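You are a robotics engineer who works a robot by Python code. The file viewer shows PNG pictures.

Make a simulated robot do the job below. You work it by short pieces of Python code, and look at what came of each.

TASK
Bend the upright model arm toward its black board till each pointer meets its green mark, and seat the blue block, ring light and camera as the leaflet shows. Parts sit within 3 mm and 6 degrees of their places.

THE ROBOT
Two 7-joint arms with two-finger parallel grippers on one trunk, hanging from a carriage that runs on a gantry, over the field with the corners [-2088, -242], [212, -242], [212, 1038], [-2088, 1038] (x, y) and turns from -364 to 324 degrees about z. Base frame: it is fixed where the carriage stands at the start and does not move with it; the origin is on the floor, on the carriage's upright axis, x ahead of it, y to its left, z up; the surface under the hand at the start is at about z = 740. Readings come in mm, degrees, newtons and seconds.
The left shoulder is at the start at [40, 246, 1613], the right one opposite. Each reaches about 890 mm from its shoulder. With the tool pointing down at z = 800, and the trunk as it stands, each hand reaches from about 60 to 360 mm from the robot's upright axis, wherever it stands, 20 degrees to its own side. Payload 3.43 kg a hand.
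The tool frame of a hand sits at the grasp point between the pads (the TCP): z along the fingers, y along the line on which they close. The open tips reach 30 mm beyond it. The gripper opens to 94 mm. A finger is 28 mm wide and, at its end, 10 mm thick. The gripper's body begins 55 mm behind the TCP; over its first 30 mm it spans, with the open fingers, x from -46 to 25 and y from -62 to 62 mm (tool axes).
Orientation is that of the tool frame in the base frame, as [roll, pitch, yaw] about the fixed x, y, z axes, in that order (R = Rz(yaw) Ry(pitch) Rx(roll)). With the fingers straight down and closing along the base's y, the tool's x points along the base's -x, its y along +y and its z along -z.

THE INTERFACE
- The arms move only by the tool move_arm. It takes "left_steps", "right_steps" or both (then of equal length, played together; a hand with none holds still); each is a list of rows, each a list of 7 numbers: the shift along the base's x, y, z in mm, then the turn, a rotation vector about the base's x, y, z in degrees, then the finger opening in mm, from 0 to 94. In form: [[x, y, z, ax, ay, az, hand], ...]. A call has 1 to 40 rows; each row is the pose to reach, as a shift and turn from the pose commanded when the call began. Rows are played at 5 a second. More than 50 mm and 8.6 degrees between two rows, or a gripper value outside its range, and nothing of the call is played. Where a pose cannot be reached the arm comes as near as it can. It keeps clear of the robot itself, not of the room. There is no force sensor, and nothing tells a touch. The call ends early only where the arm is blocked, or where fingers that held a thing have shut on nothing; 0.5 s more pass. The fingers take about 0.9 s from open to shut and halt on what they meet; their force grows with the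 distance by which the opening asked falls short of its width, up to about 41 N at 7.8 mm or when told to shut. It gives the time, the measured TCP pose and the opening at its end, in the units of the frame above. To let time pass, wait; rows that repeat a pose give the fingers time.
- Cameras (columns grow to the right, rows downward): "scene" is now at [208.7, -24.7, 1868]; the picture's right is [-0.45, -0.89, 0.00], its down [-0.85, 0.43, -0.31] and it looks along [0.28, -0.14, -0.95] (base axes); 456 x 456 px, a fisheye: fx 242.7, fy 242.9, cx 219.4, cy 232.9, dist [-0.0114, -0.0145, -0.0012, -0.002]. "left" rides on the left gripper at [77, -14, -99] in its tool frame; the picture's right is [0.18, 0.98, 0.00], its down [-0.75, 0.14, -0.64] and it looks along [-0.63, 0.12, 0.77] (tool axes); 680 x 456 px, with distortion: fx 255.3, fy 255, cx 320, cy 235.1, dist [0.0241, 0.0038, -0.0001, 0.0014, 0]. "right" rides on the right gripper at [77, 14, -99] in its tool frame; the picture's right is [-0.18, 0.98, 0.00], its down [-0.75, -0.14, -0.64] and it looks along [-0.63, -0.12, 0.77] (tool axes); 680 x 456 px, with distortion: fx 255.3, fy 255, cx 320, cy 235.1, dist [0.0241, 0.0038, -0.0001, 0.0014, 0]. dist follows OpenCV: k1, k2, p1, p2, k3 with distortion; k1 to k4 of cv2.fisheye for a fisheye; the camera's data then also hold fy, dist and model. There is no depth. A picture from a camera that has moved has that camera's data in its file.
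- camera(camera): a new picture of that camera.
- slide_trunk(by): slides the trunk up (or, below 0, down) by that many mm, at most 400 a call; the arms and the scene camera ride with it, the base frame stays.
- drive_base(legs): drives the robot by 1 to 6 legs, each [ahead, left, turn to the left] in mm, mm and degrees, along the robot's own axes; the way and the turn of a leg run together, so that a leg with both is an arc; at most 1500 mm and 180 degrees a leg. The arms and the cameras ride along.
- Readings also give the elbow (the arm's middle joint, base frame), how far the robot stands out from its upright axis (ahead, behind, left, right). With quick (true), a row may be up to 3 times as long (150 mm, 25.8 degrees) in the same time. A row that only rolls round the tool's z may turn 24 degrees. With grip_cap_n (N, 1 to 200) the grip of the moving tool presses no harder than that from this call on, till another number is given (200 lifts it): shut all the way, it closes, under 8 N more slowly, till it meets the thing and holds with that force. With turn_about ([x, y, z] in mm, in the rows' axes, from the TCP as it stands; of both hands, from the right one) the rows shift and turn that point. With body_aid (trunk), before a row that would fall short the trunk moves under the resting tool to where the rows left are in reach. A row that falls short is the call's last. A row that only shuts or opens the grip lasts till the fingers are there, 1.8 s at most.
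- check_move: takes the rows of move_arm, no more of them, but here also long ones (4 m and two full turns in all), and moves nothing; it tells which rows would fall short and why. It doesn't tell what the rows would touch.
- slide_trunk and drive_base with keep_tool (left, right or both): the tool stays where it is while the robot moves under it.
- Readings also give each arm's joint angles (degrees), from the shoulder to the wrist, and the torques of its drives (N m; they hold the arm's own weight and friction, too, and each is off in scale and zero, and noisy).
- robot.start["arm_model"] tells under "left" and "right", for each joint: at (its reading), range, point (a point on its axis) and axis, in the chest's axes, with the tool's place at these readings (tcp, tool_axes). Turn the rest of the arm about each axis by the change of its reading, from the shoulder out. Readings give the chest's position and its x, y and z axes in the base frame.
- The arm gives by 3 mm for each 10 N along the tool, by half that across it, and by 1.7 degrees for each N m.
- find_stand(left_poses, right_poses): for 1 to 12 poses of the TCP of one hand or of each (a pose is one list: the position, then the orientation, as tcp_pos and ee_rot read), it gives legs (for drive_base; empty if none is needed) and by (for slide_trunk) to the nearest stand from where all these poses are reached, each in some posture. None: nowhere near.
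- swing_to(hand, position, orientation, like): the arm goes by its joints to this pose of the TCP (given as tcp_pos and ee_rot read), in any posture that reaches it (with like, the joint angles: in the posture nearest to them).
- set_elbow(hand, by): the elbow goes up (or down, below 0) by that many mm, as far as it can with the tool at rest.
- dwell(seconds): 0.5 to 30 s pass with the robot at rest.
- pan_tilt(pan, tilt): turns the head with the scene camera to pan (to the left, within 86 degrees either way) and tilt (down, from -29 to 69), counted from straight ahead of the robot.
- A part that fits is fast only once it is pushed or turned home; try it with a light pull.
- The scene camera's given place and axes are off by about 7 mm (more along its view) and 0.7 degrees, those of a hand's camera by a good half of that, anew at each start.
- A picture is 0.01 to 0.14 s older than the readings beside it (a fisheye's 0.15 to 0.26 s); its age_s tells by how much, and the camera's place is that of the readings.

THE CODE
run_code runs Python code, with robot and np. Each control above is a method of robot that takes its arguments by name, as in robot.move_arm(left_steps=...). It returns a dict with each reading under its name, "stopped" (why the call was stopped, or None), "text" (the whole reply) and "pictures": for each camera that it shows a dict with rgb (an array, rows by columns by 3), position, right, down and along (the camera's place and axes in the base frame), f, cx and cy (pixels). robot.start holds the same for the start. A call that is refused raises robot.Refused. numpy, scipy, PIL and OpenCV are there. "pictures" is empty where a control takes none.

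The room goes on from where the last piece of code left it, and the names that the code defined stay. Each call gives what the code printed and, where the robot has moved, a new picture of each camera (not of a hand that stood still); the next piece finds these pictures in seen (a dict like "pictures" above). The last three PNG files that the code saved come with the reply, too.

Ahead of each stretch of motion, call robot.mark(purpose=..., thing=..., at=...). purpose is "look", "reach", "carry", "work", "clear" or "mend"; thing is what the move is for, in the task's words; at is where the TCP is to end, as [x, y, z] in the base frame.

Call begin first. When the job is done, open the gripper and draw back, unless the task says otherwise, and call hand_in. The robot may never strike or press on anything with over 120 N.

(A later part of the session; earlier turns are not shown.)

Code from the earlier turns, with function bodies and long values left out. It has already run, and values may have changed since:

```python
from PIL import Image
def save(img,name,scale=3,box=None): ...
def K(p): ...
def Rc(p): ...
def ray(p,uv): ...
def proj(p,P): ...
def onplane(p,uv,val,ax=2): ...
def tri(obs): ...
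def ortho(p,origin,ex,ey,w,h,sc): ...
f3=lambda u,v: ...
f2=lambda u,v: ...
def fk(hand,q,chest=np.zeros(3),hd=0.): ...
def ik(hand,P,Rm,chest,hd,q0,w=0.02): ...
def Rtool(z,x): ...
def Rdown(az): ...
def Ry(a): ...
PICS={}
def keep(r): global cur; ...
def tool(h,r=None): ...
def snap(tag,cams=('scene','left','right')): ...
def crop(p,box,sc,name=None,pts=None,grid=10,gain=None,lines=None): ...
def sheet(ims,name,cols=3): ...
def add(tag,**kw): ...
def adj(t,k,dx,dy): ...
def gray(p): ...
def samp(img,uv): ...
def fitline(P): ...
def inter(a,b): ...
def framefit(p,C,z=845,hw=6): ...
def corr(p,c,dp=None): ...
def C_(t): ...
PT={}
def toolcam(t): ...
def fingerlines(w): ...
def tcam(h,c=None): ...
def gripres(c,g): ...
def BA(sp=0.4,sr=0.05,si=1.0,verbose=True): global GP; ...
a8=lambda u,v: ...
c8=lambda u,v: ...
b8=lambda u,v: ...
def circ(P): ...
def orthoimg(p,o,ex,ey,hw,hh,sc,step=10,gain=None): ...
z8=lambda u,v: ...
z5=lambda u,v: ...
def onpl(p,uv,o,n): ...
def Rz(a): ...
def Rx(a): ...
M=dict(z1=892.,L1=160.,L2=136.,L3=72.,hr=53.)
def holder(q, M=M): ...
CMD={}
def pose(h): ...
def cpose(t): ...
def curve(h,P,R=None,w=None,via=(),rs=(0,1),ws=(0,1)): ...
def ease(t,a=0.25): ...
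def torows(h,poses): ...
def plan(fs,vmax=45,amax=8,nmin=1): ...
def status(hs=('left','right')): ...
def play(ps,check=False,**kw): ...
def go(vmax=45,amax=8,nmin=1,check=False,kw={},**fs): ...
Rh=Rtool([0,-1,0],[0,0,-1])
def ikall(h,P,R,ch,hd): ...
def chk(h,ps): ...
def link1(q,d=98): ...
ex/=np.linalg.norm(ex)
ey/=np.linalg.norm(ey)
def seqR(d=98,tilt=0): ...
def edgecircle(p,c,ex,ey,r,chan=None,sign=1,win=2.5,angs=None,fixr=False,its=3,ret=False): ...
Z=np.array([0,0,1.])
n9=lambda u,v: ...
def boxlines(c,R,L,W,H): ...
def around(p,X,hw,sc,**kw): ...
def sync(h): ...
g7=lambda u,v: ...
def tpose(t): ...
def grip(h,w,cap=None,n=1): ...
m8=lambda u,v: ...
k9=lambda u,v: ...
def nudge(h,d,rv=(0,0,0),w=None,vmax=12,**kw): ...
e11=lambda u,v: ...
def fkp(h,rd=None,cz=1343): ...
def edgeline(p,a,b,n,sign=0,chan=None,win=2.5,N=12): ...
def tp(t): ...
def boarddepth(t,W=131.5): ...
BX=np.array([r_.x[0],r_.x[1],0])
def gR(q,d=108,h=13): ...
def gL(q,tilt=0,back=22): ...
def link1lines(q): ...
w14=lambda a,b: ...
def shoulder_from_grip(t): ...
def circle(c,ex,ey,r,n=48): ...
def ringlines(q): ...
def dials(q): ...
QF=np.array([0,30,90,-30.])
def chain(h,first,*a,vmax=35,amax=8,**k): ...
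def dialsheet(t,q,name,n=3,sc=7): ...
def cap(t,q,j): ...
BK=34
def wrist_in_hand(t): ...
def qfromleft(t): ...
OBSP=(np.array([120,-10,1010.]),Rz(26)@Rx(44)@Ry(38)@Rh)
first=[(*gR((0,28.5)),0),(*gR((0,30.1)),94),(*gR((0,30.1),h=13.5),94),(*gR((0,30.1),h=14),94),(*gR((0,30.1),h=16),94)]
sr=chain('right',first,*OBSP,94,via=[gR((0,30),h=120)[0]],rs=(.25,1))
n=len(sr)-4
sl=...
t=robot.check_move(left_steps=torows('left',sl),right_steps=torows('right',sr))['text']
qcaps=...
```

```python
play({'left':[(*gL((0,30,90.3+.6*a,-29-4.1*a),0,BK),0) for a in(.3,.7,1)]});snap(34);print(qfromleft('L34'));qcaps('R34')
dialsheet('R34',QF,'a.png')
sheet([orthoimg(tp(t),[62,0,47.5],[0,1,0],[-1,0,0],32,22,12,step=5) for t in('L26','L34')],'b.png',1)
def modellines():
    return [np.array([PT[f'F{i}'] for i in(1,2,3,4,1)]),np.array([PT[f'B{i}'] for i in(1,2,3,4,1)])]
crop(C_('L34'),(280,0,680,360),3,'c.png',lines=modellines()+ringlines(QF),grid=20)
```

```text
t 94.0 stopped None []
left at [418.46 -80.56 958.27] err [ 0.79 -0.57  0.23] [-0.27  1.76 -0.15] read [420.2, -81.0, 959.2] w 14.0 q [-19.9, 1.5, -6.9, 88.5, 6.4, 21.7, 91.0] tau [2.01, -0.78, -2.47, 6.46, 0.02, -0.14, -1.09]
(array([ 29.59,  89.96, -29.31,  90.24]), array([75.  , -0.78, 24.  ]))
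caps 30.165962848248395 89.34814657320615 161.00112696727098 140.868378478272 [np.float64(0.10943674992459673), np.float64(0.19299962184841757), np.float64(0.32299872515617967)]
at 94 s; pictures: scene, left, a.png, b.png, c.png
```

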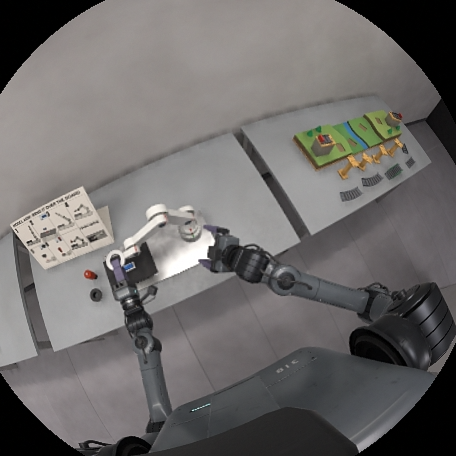

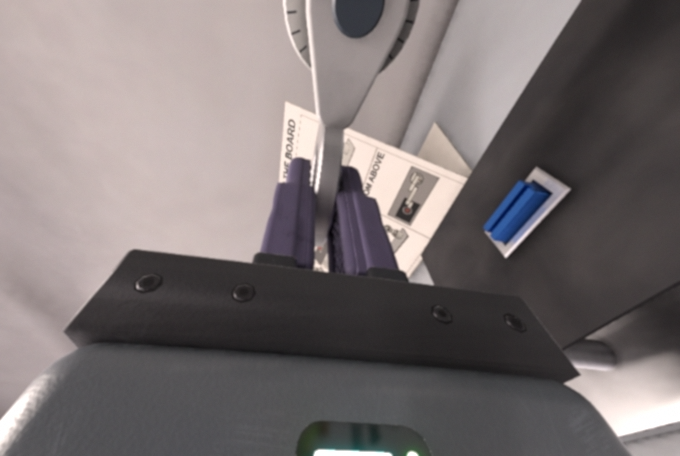

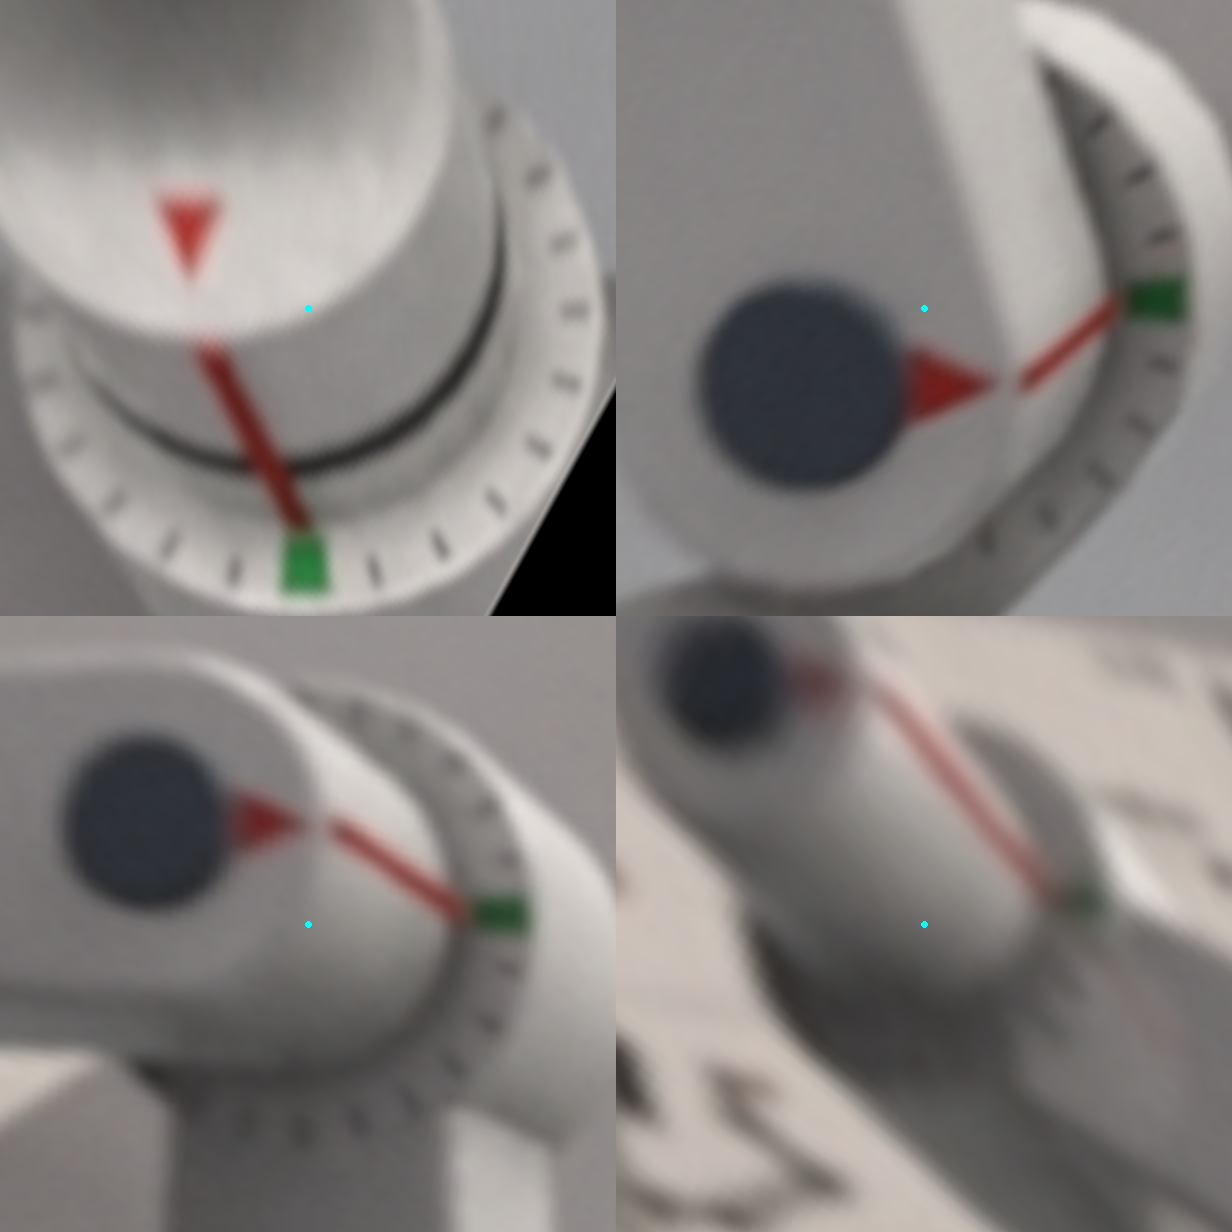

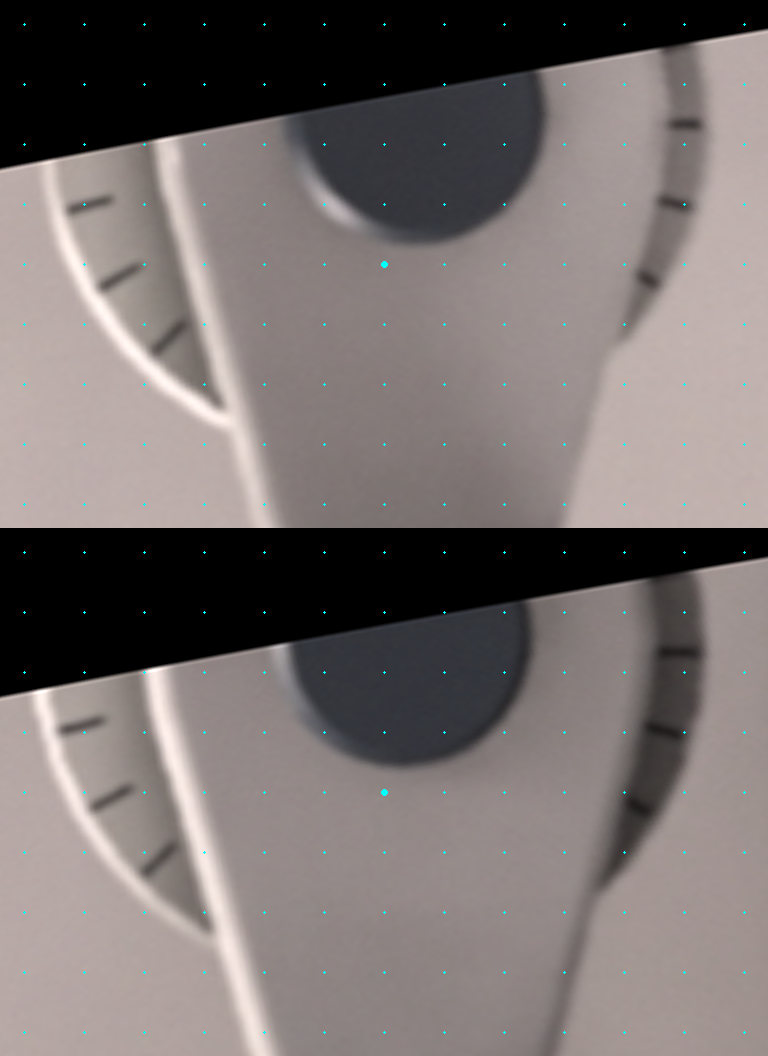

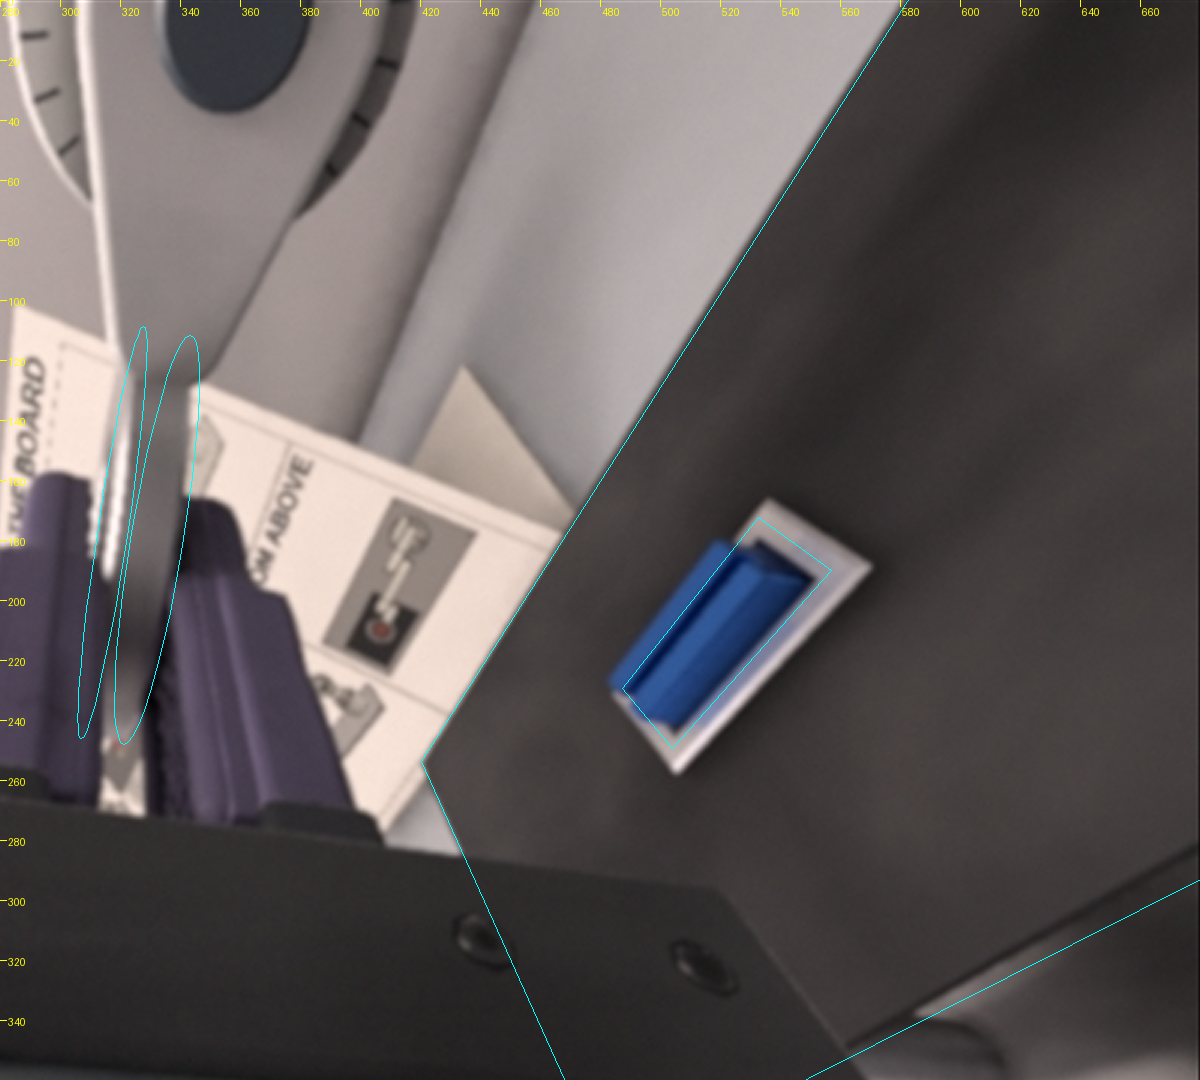

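```python
X_,Y_=np.array([1.,0,0]),np.array([0,1.,0])
for t in('L2','L15','L20','L24','L4','L5','L6'):
    p=C_(t);print(t,edgecircle(p,[628.5,-87.4,763.5],X_,Y_,29,win=3,angs=np.arange(-150,30,5) if t in('L2','L15','L20','L24') else np.arange(-115,-25,3),fixr=t in('L4','L5','L6')))
    if t in('L2','L15','L20','L24'): print('   hole',edgecircle(p,[628.5,-87.4,763.5],X_,Y_,13,win=3))
def side(t,c,hw,hh,sc):
    p=C_(t);d=np.array(c,float)-p['position'];d[2]=0;d/=np.linalg.norm(d);return orthoimg(p,c,np.cross(d,Z),-Z,hw,hh,sc)
sheet([side('R33',[628.5,-87.4,752],45,30,7),side('L27',[612.6,-171.5,782],45,45,7),side('L20',[628.5,-87.4,752],45,45,7),Image.fromarray(ortho(C_('L3'),PT['LT']+ex*30+ey*160,ex,ey,170,125,3.7))],'a.png',2)
```

```text
L2 (array([628.52, -87.85, 763.5 ]), np.float64(29.77434450595241), np.float64(0.2865044373582126))
   hole (array([629.28, -88.4 , 763.5 ]), np.float64(13.90359141543403), np.float64(0.3497821965877872))
L15 (array([629.98, -90.46, 763.5 ]), np.float64(28.9883349571539), np.float64(0.10373957085707808))
   hole (array([630.49, -90.53, 763.5 ]), np.float64(13.11312862779424), np.float64(0.3600831368703421))
L20 (array([629.93, -90.1 , 763.5 ]), np.float64(29.09594078447688), np.float64(0.0968150624023334))
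   hole (array([630.31, -90.23, 763.5 ]), np.float64(13.27297463910074), np.float64(0.2456462190121762))
L24 (array([628.77, -89.03, 763.5 ]), np.float64(29.10317200397079), np.float64(0.061787103433502466))
   hole (array([628.21, -87.99, 763.5 ]), np.float64(14.781264338090967), np.float64(0.29902359676025014))
L4 (array([628.08, -88.2 , 763.5 ]), 29, np.float64(0.042159148810418046))
L5 (array([628.04, -88.28, 763.5 ]), 29, np.float64(0.03519160634886731))
L6 (array([627.43, -87.49, 763.5 ]), 29, np.float64(0.03139484539544313))
at 94 s; pictures: a.png
```

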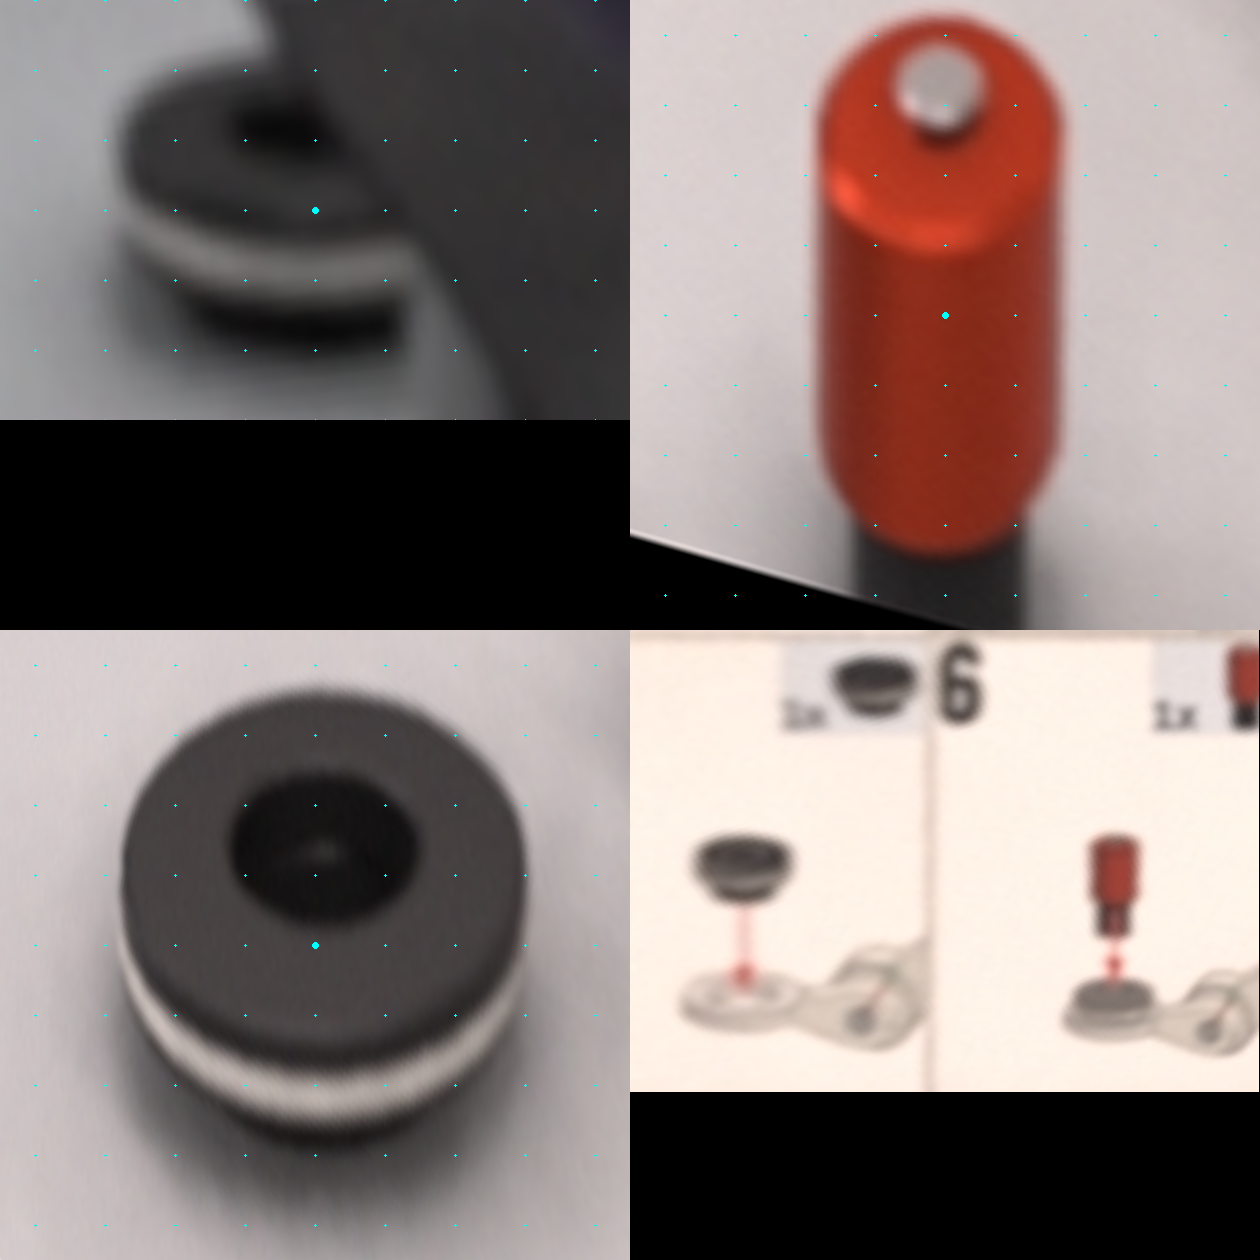

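```python
from scipy.spatial import cKDTree
def boxpts(x,y,z,st=7):
    g=[np.linspace(a,b,max(2,int((b-a)/st)+1)) for a,b in(x,y,z)];return np.stack(np.meshgrid(*g),-1).reshape(-1,3)
def handpts(w,sg=-1):
    return np.vstack([boxpts((-15,15),(w/2,w/2+15),(-55,30)),boxpts((-15,15),(-w/2-15,-w/2),(-55,30)),boxpts((-46,25),(-62,62),(-120,-55),10),boxpts((25,110),(sg*14-28,sg*14+28),(-135,-75),10),boxpts((-50,50),(-55,55),(-240,-120),15)])
def obstacles(red=True):
    o=[boxpts((319,519),(-180,-48),(830,836)),holder(QF)[0]+circle([0,0,4],X_,Y_,37),holder(QF)[0]+circle([0,0,-4],X_,Y_,37)]
    D_=dials(QF)
    for (c,R,hd,hc,g),r in zip(D_,(38,33,28)):
        for h in(hd-25,hd,hc): o.append(circle(c+Y_*h,X_,Z,r))
    for a,b,h in((D_[0][0],D_[1][0],11),(D_[1][0],D_[2][0],39)):
        for s_ in np.linspace(0,1,12): o.append(circle(a+(b-a)*s_+Y_*h,X_,Z,24,12))
    if red: o+=[circle([612.6,-171.5,z],X_,Y_,17.3) for z in range(745,817,5)]
    return cKDTree(np.vstack(o))
def clearance(seq,red=True):
    T=obstacles(red);return np.round([T.query(handpts(max(w,14))@R.T+P)[0].min() for P,R,w in seq])
Pn=np.array([418.3,-80,958.7]);Rn=Ry(89.7)@Rh
first=[(Pn,Rn,50),(Pn,Rn,50),(Pn+[0,1,0],Rn,50),(Pn+[0,4,0],Rn,50)]
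RL=np.array([628.3,-88.2,764.5])
seq=chain('left',first,[RL[0],RL[1],830],Rdown(-30),76,via=[[418,5,959],[RL[0],-10,930]],rs=(.2,.92),ws=(.1,.5),vmax=38)
print(clearance(seq));t=chk('left',seq+[(RL+[0,0,19],Rdown(-30),76)]);print(len(seq),t)
if t.startswith('every') and clearance(seq).min()>=15:
    robot.mark(purpose='reach',thing='ring light',at=[RL[0],RL[1],786])
    play({'left':seq});snap(35);qcaps('R35')
    around(C_('L35'),RL,80,7,name='a.png',lines=[circle(RL,X_,Y_,29),circle(RL,X_,Y_,13)])
```

```text
[19. 19. 19. 19. 19. 19. 20. 20. 28. 38. 45. 52. 59. 66. 71. 77. 85. 84. 76. 68. 48. 32. 23. 17. 14. 13.]
26 every row is in reach
at 94 s; pictures: scene
```

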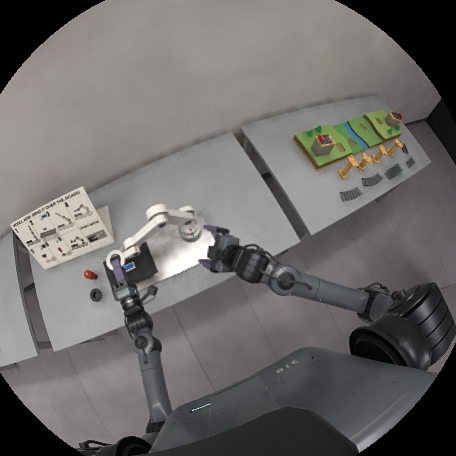

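```python
seq=chain('left',first,[RL[0],RL[1],825],Rdown(-45),74,via=[[418,5,959],[RL[0],-10,930]],rs=(.2,.92),ws=(.1,.5),vmax=38)
cl=clearance(seq+[(RL+[0,0,19],Rdown(-45),74)]);print(cl);t=chk('left',seq+[(RL+[0,0,19],Rdown(-45),74)]);print(len(seq),t)
if t.startswith('every') and cl.min()>=15:
    robot.mark(purpose='reach',thing='ring light',at=[RL[0],RL[1],786])
    play({'left':seq});snap(35);qcaps('R35')
    around(C_('L35'),RL,80,7,name='a.png',lines=[circle(RL,X_,Y_,29),circle(RL,X_,Y_,13)])
```

```text
[19. 19. 19. 19. 19. 19. 19. 20. 25. 36. 43. 50. 56. 62. 68. 75. 82. 84. 75. 64. 58. 48. 37. 29. 24. 21. 20. 20.]
27 every row is in reach
t 99.7 stopped None []
left at [628.16 -90.35 826.77] err [-0.14 -2.15  1.77] [-0.05 -0.21 -0.02] read [627.9, -91.1, 825.3] w 72.3 q [27.5, 31.4, -23.3, 44.2, -58.1, -44.7, 101.9] tau [15.61, 7.72, 3.26, 6.02, 0.2, 0.01, 0.08]
caps 30.212552735816146 89.37295678879094 160.8957097895747 140.58405289567972 [np.float64(0.09357670838849419), np.float64(0.20252842946638694), np.float64(0.44245284925202677)]
at 100 s; pictures: scene, left, a.png
```

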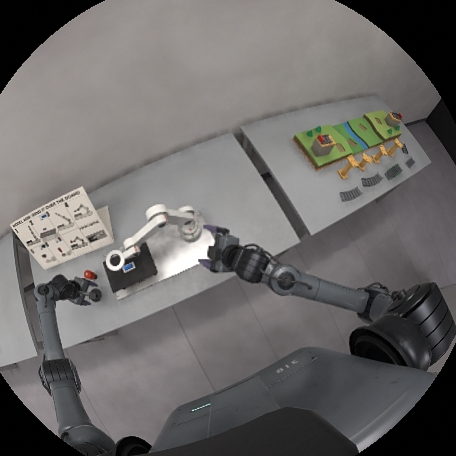

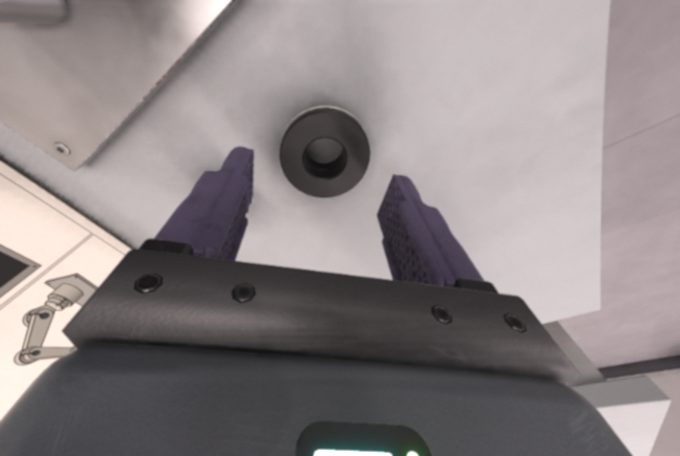

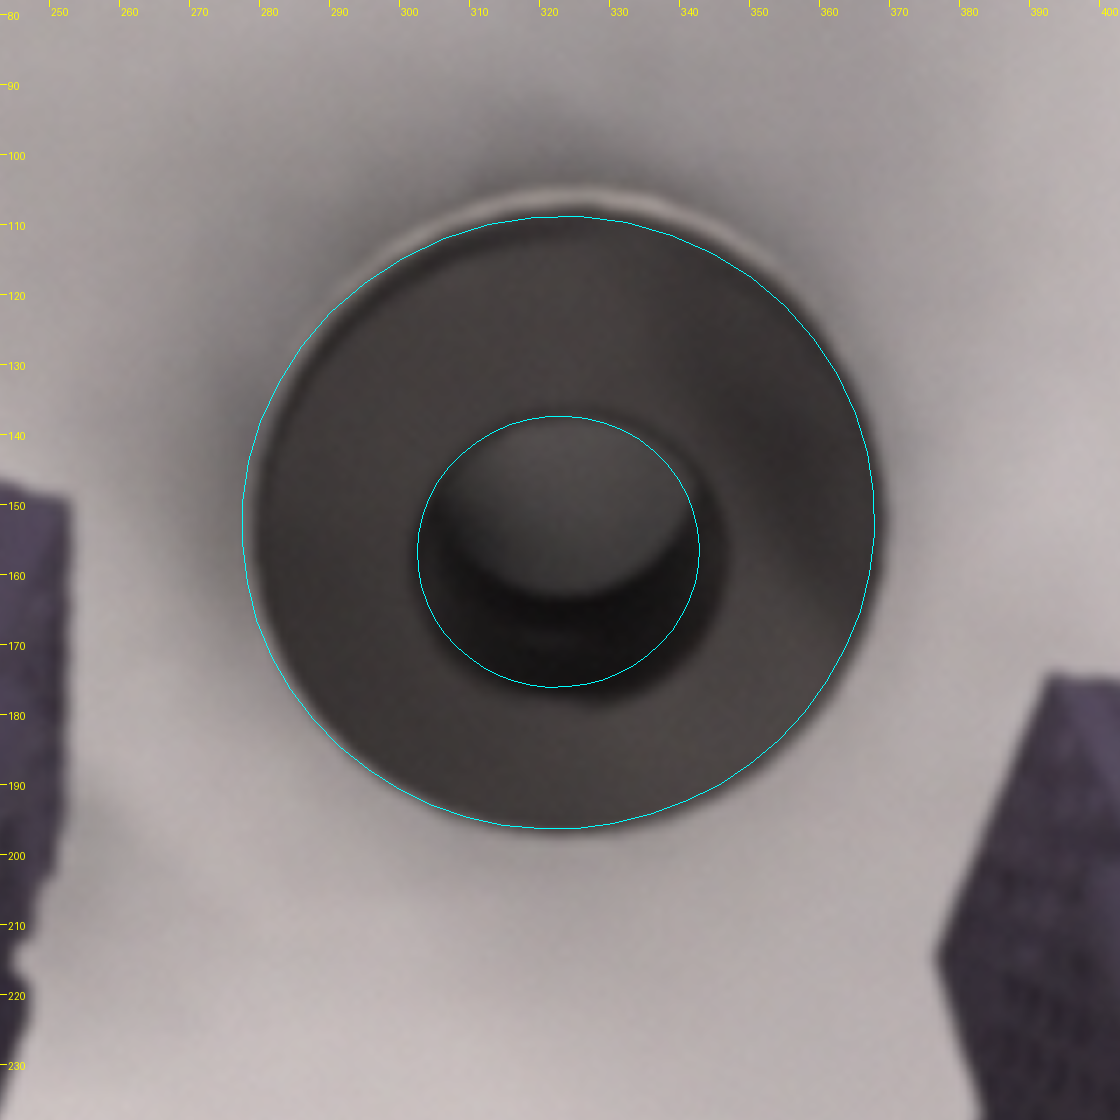

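```python
c,r,e=edgecircle(tp('L35'),[0,2,61.7],X_,Y_,29,win=3,angs=np.arange(70,291,5));print(c,r,e)
P,R=cpose('L35');sync('left');tg=P+R@(c-[0,0,21.0]);print(tg)
go(left=curve('left',tg,Rdown(-45),74),vmax=15)
grip('left',0,25);snap(36,['left'])
c,r,e=edgecircle(tp('L36'),[0,0,21],X_,Y_,29,win=3,angs=np.r_[np.arange(135,226,4)],fixr=True);print(c,r,e)
crop(tp('L36'),(240,100,410,250),7,'a.png',lines=[circle(c,X_,Y_,29),circle(c,X_,Y_,13),circle(c+[0,0,11],X_,Y_,29),circle(c+[0,0,22],X_,Y_,13)],gain=(0,160))
```

```text
[ 1.55  2.5  61.7 ] 28.99230874545747 0.04020631189968071
[628.98 -87.51 786.07]
t 100.9 stopped None []
left at [627.58 -85.59 784.23] err [-1.4   1.93 -1.84] [-0.11 -0.21 -0.13] read [628.6, -87.6, 784.4] w 72.3 q [30.2, 27.6, -26.2, 32.1, -48.8, -39.8, 92.5] tau [15.87, 7.4, 2.44, 5.37, 0.08, -0.11, 0.03]
t 102.3 stopped None []
left at [628.2  -86.79 784.38] err [-0.79  0.72 -1.69] [ 0.12  0.2  -0.22] read [629.2, -86.9, 783.9] w 56.8 q [30.9, 27.2, -26.1, 30.4, -48.8, -39.4, 91.6] tau [16.76, 6.93, 2.24, 5.24, 0.17, 0.03, -0.01]
[-2.32  0.45 21.  ] 29 0.025476002598139758
at 102 s; pictures: scene, left, a.png
```

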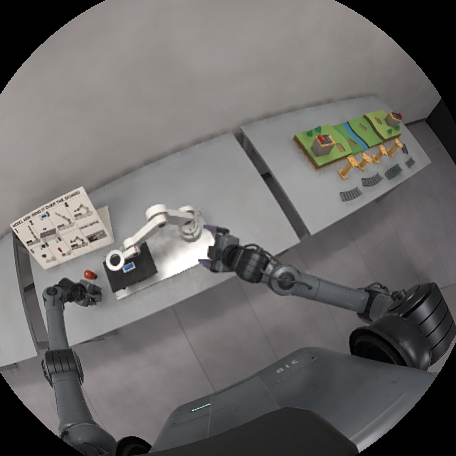

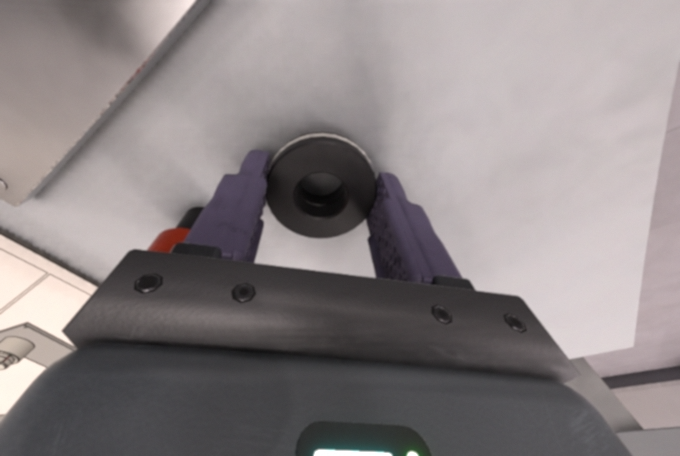

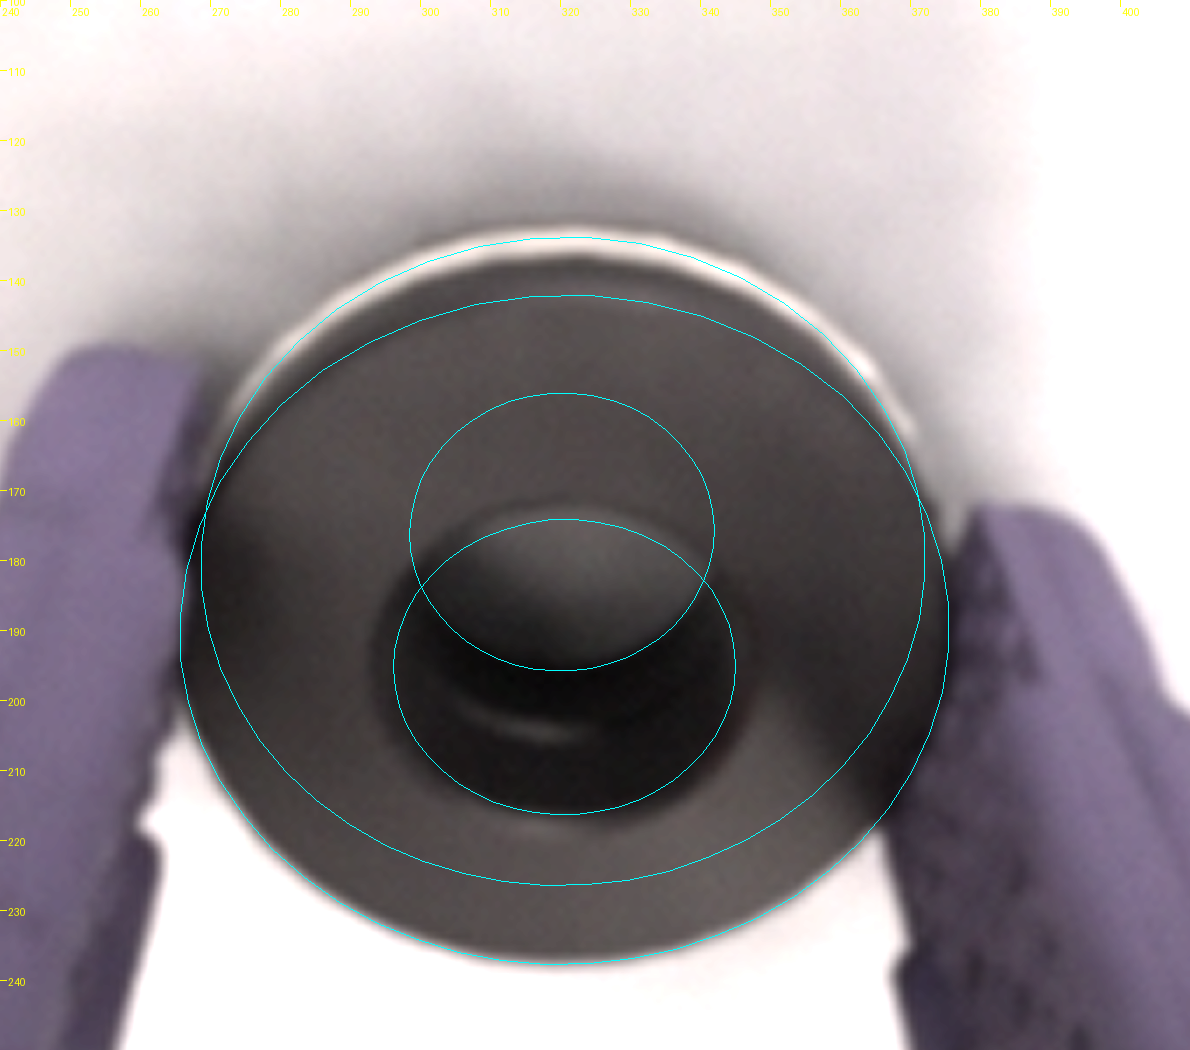

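```python
HC=np.array([418.9,-114.5,963.])
cin=np.array([-1.5,0.3,19.8]);Rp=Rdown(-28)
sync('left');P0=CMD['left'][0]
tg=HC+[0,0,25]-Rp@(cin+[0,0,22.4]);print(tg)
ps=plan({'left':curve('left',tg,Rp,via=[[P0[0],P0[1],930],[600,-90,1040],[480,-108,1038]],rs=(.4,.95))},vmax=40)['left']
cl=clearance(ps);t=chk('left',ps);print(cl,t)
T=obstacles();rp=np.vstack([circle(cin+[0,0,12],X_,Y_,29),circle(cin+[0,0,22.4],X_,Y_,20)]);cl2=np.round([T.query(rp@R.T+P)[0].min() for P,R,w in ps]);print(cl2)
if t.startswith('every') and cl.min()>=15 and cl2.min()>=15:
    robot.mark(purpose='carry',thing='ring light',at=[float(tg[0]),float(tg[1]),995])
    play({'left':ps});snap(37)
    crop(C_('L37'),(220,0,440,250),5,'a.png',lines=[circle(HC,X_,Y_,37),circle(HC,X_,Y_,20)])
```

```text
[ 417.43 -114.06 1030.2 ]
[ 29.  42.  42.  46.  71. 101. 120. 123. 101.  72.  49.  44.  41.  40.  38.] every row is in reach
[ 39.  39.  39.  43.  66.  95. 127. 121.  99.  70.  41.  32.  29.  30.  32.]
t 107.3 stopped None []
left at [ 416.13 -114.88 1029.94] err [-1.31 -0.82 -0.26] [-0.05 -0.09  0.17] read [416.0, -114.6, 1029.0] w 56.8 q [13.8, -0.6, -4.8, 96.0, 1.4, -109.8, 64.7] tau [14.16, -1.93, -0.47, 9.18, 0.19, 0.08, 0.03]
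at 107 s; pictures: scene, left, a.png
```

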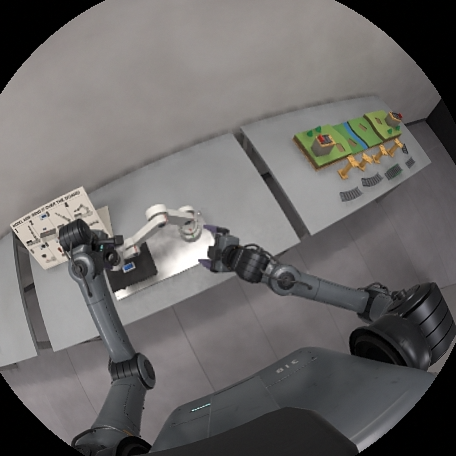

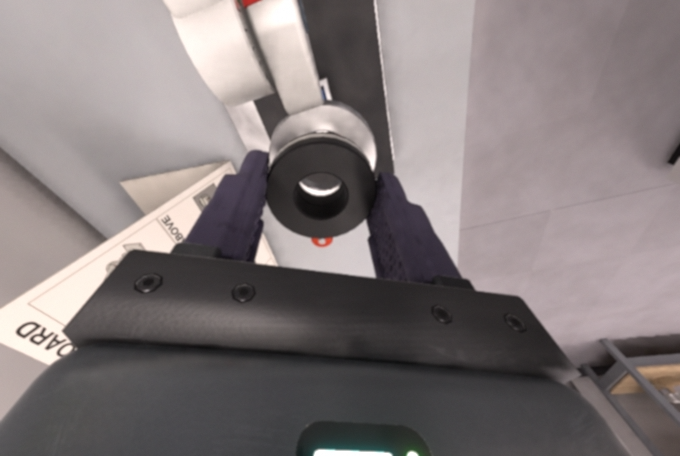

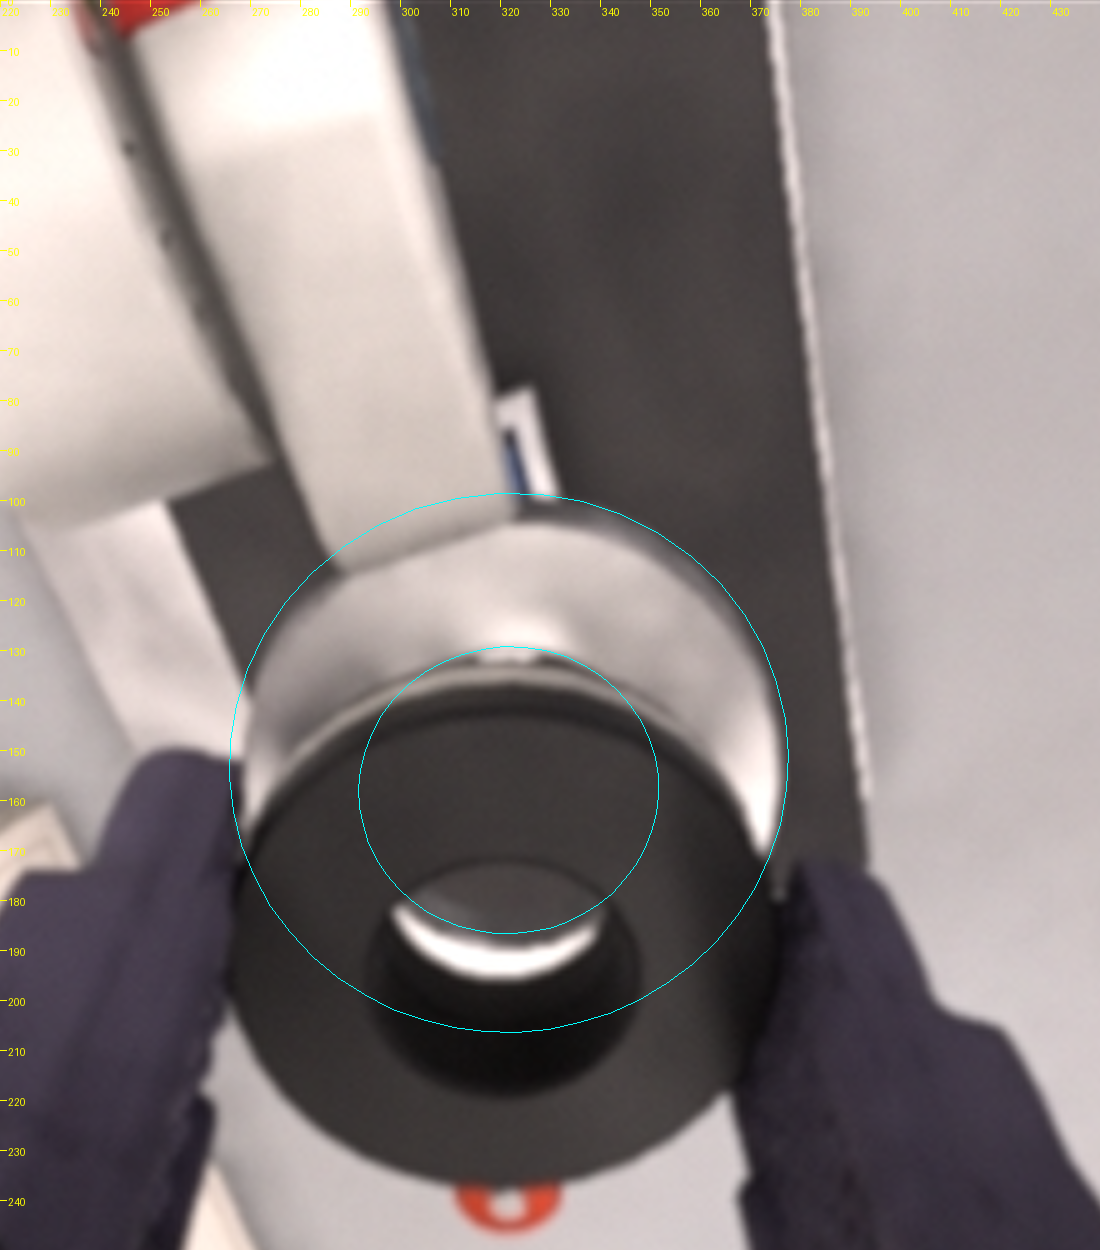

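```python
q=tp('L37')
print('holder top outer',edgecircle(q,[-4,0,66.5],X_,Y_,35,sign=-1,win=2.5,angs=np.r_[np.arange(0,90,4),np.arange(-65,-42,3)]))
print('far bevel',edgecircle(q,[-4,0,66.5],X_,Y_,20.5,sign=1,win=2.5,angs=np.arange(150,211,4),fixr=True))
for t in('L36','L37'):
    print(t,'ring far',edgecircle(tp(t),[-1.5,0,19.8],X_,Y_,29,sign=1,win=2,angs=np.r_[np.arange(130,165,3),np.arange(195,255,3)]))
    print(t,'band',edgecircle(tp(t),[-1.5,0,26],X_,Y_,29,sign=1,win=2,angs=np.arange(-55,40,3),fixr=True))
sheet([orthoimg(q,[0,0,66.5],Y_,-X_,42,42,8,step=5),orthoimg(q,[0,0,19.8],Y_,-X_,42,42,8,step=5,gain=(0,140))],'a.png',2)
around(C_('R37'),HC,45,10,name='b.png')
```

```text
holder top outer (array([-3.87,  1.77, 66.5 ]), np.float64(36.20176794043767), np.float64(0.20102907978629503))
far bevel (array([-3.71,  2.12, 66.5 ]), 20.5, np.float64(0.13965421206632733))
L36 ring far (array([-1.33,  0.26, 19.8 ]), np.float64(28.929924586291246), np.float64(0.02807142197571899))
L36 band (array([-1.38,  0.2 , 26.  ]), 29, np.float64(0.031699909415575434))
L37 ring far (array([-1.51,  0.24, 19.8 ]), np.float64(28.87793235561057), np.float64(0.04609968676673404))
L37 band (array([-1.41,  0.3 , 26.  ]), 29, np.float64(0.05153026335651312))
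at 107 s; pictures: a.png, b.png
```

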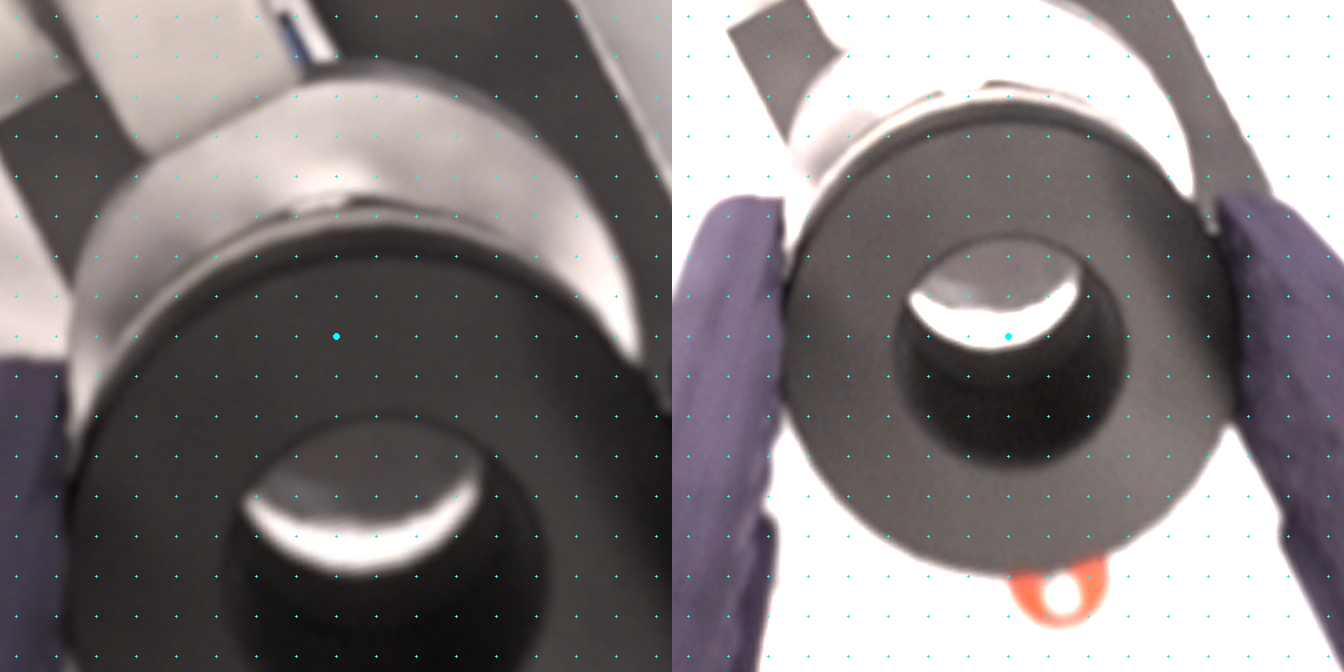

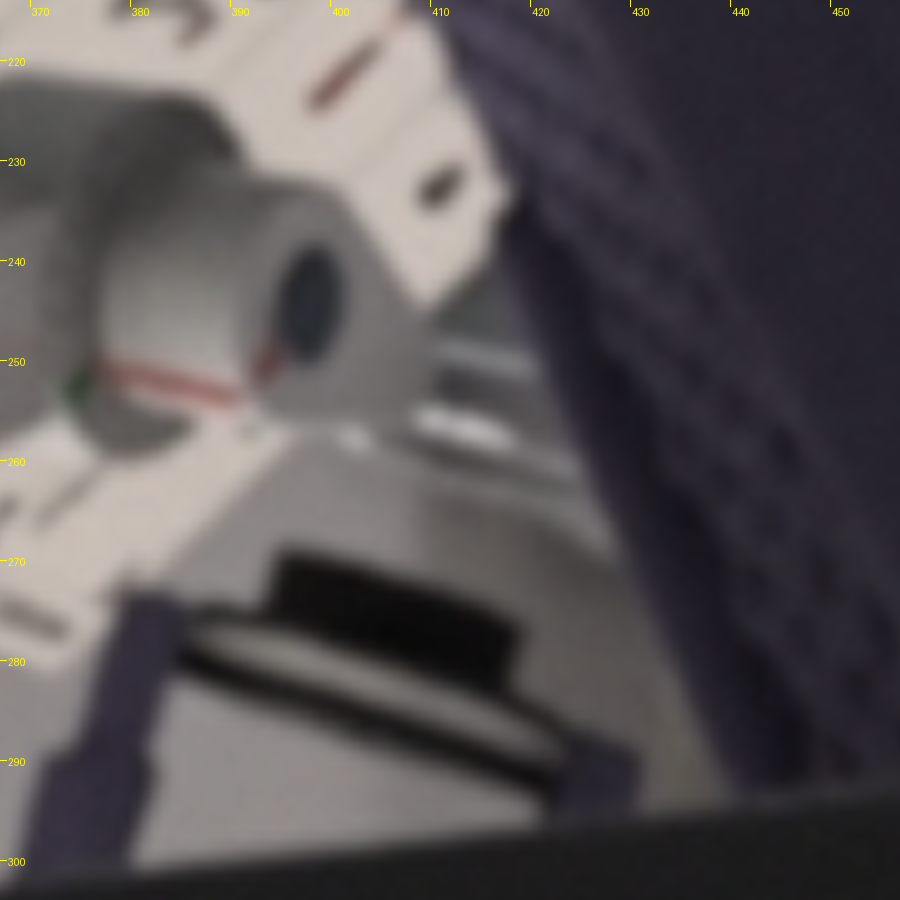

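```python
def holder_in_hand(t,z):
    q=tp(t)
    a=edgecircle(q,[-1.5,0.3,z],X_,Y_,36.2,sign=-1,win=2,angs=np.r_[np.arange(0,76,3),np.arange(-65,-42,3)],fixr=True)
    b=edgecircle(q,[-1.5,0.3,z],X_,Y_,36.2,sign=-1,win=2,angs=np.r_[np.arange(0,76,3),np.arange(-65,-42,3)])
    return a,b
nudge('left',Rp@np.array([-2.4,1.6,20.0]),vmax=10)
snap(38,['left','right']);print(holder_in_hand('L38',46.5))
print([fkp('left',PICS[t]['rd'],1448)[0] for t in('L37','L38')])
sheet([orthoimg(tp('L38'),[0,0,46.5],Y_,-X_,42,42,8,step=5),side('R38',HC+[0,0,10],42,42,8)],'a.png',2)
```

```text
t 108.2 stopped None []
left at [ 419.98 -114.36 1009.78] err [-0.32 -0.59 -0.42] [ 0.1  -0.01  0.15] read [420.9, -114.9, 1009.0] w 56.8 q [12.9, -0.5, -4.2, 93.9, 1.5, -106.9, 64.0] tau [14.27, -1.99, -1.46, 9.24, 0.28, 0.09, 0.11]
((array([-0.38, -0.47, 46.5 ]), 36.2, np.float64(0.21611010329548108)), (array([ 0.56, -0.4 , 46.5 ]), np.float64(35.59414667940564), np.float64(0.22983289357176773)))
[array([ 416.02, -115.91, 1029.42]), array([ 420.5 , -115.13, 1009.24])]
at 108 s; pictures: scene, left, a.png
```

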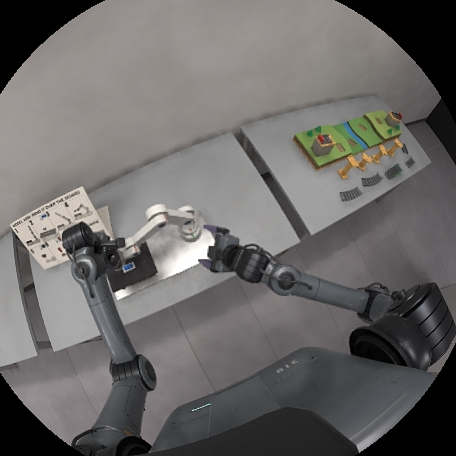

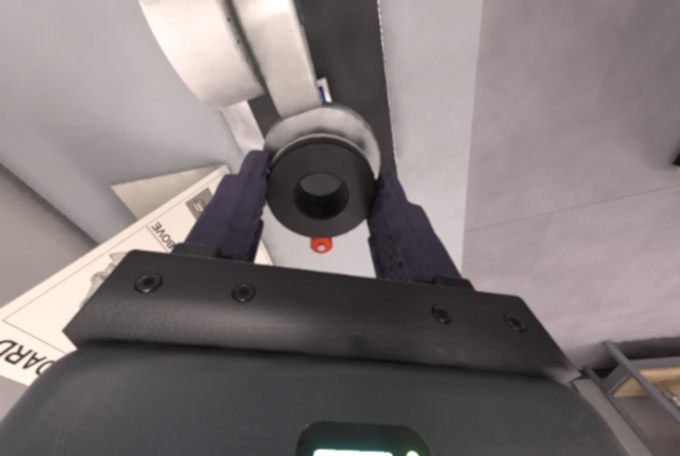

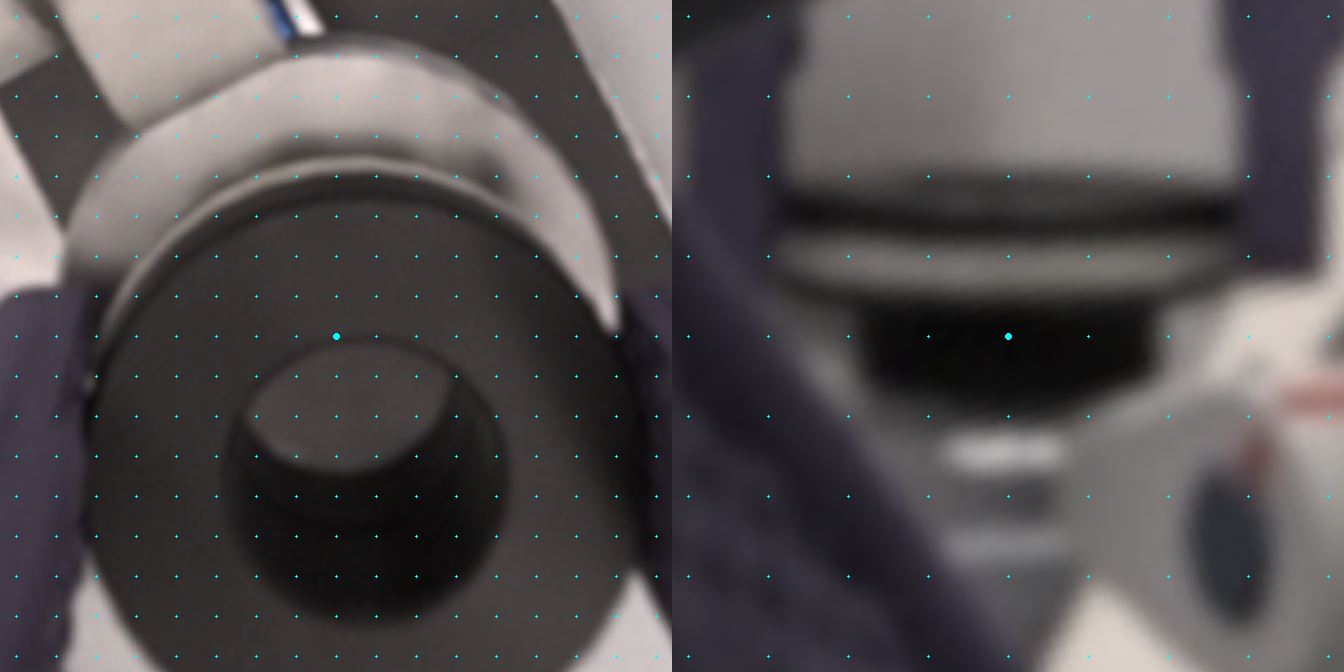

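```python
P0,R0_,_=CMD['left'];dxy=Rp@np.array([0.9,-0.6,0])
play({'left':[(P0+dxy+[0,0,d],R0_,0) for d in(-1.5,-4.5,-7)]})
snap(39,['left','right']);print(holder_in_hand('L39',39.5),fkp('left',None,1448)[0])
sheet([orthoimg(tp('L39'),[0,0,39.5],Y_,-X_,42,42,8,step=5),side('R39',HC+[0,0,10],42,42,8)],'a.png',2)
```

```text
t 109.2 stopped None []
left at [ 418.14 -115.62 1002.41] err [-1.09 -1.74 -0.79] [ 0.04 -0.1   0.18] read [418.6, -115.6, 1003.8] w 56.8 q [12.8, -0.5, -4.4, 93.1, 1.6, -105.9, 64.1] tau [14.69, -1.89, -0.71, 9.17, 0.22, 0.2, 0.02]
((array([-0.62, -0.  , 39.5 ]), 36.2, np.float64(0.26964716651710674)), (array([ 0.24,  0.08, 39.5 ]), np.float64(35.587935375792085), np.float64(0.12490456867646671))) [ 419.33 -115.96 1003.46]
at 109 s; pictures: scene, left, a.png
```

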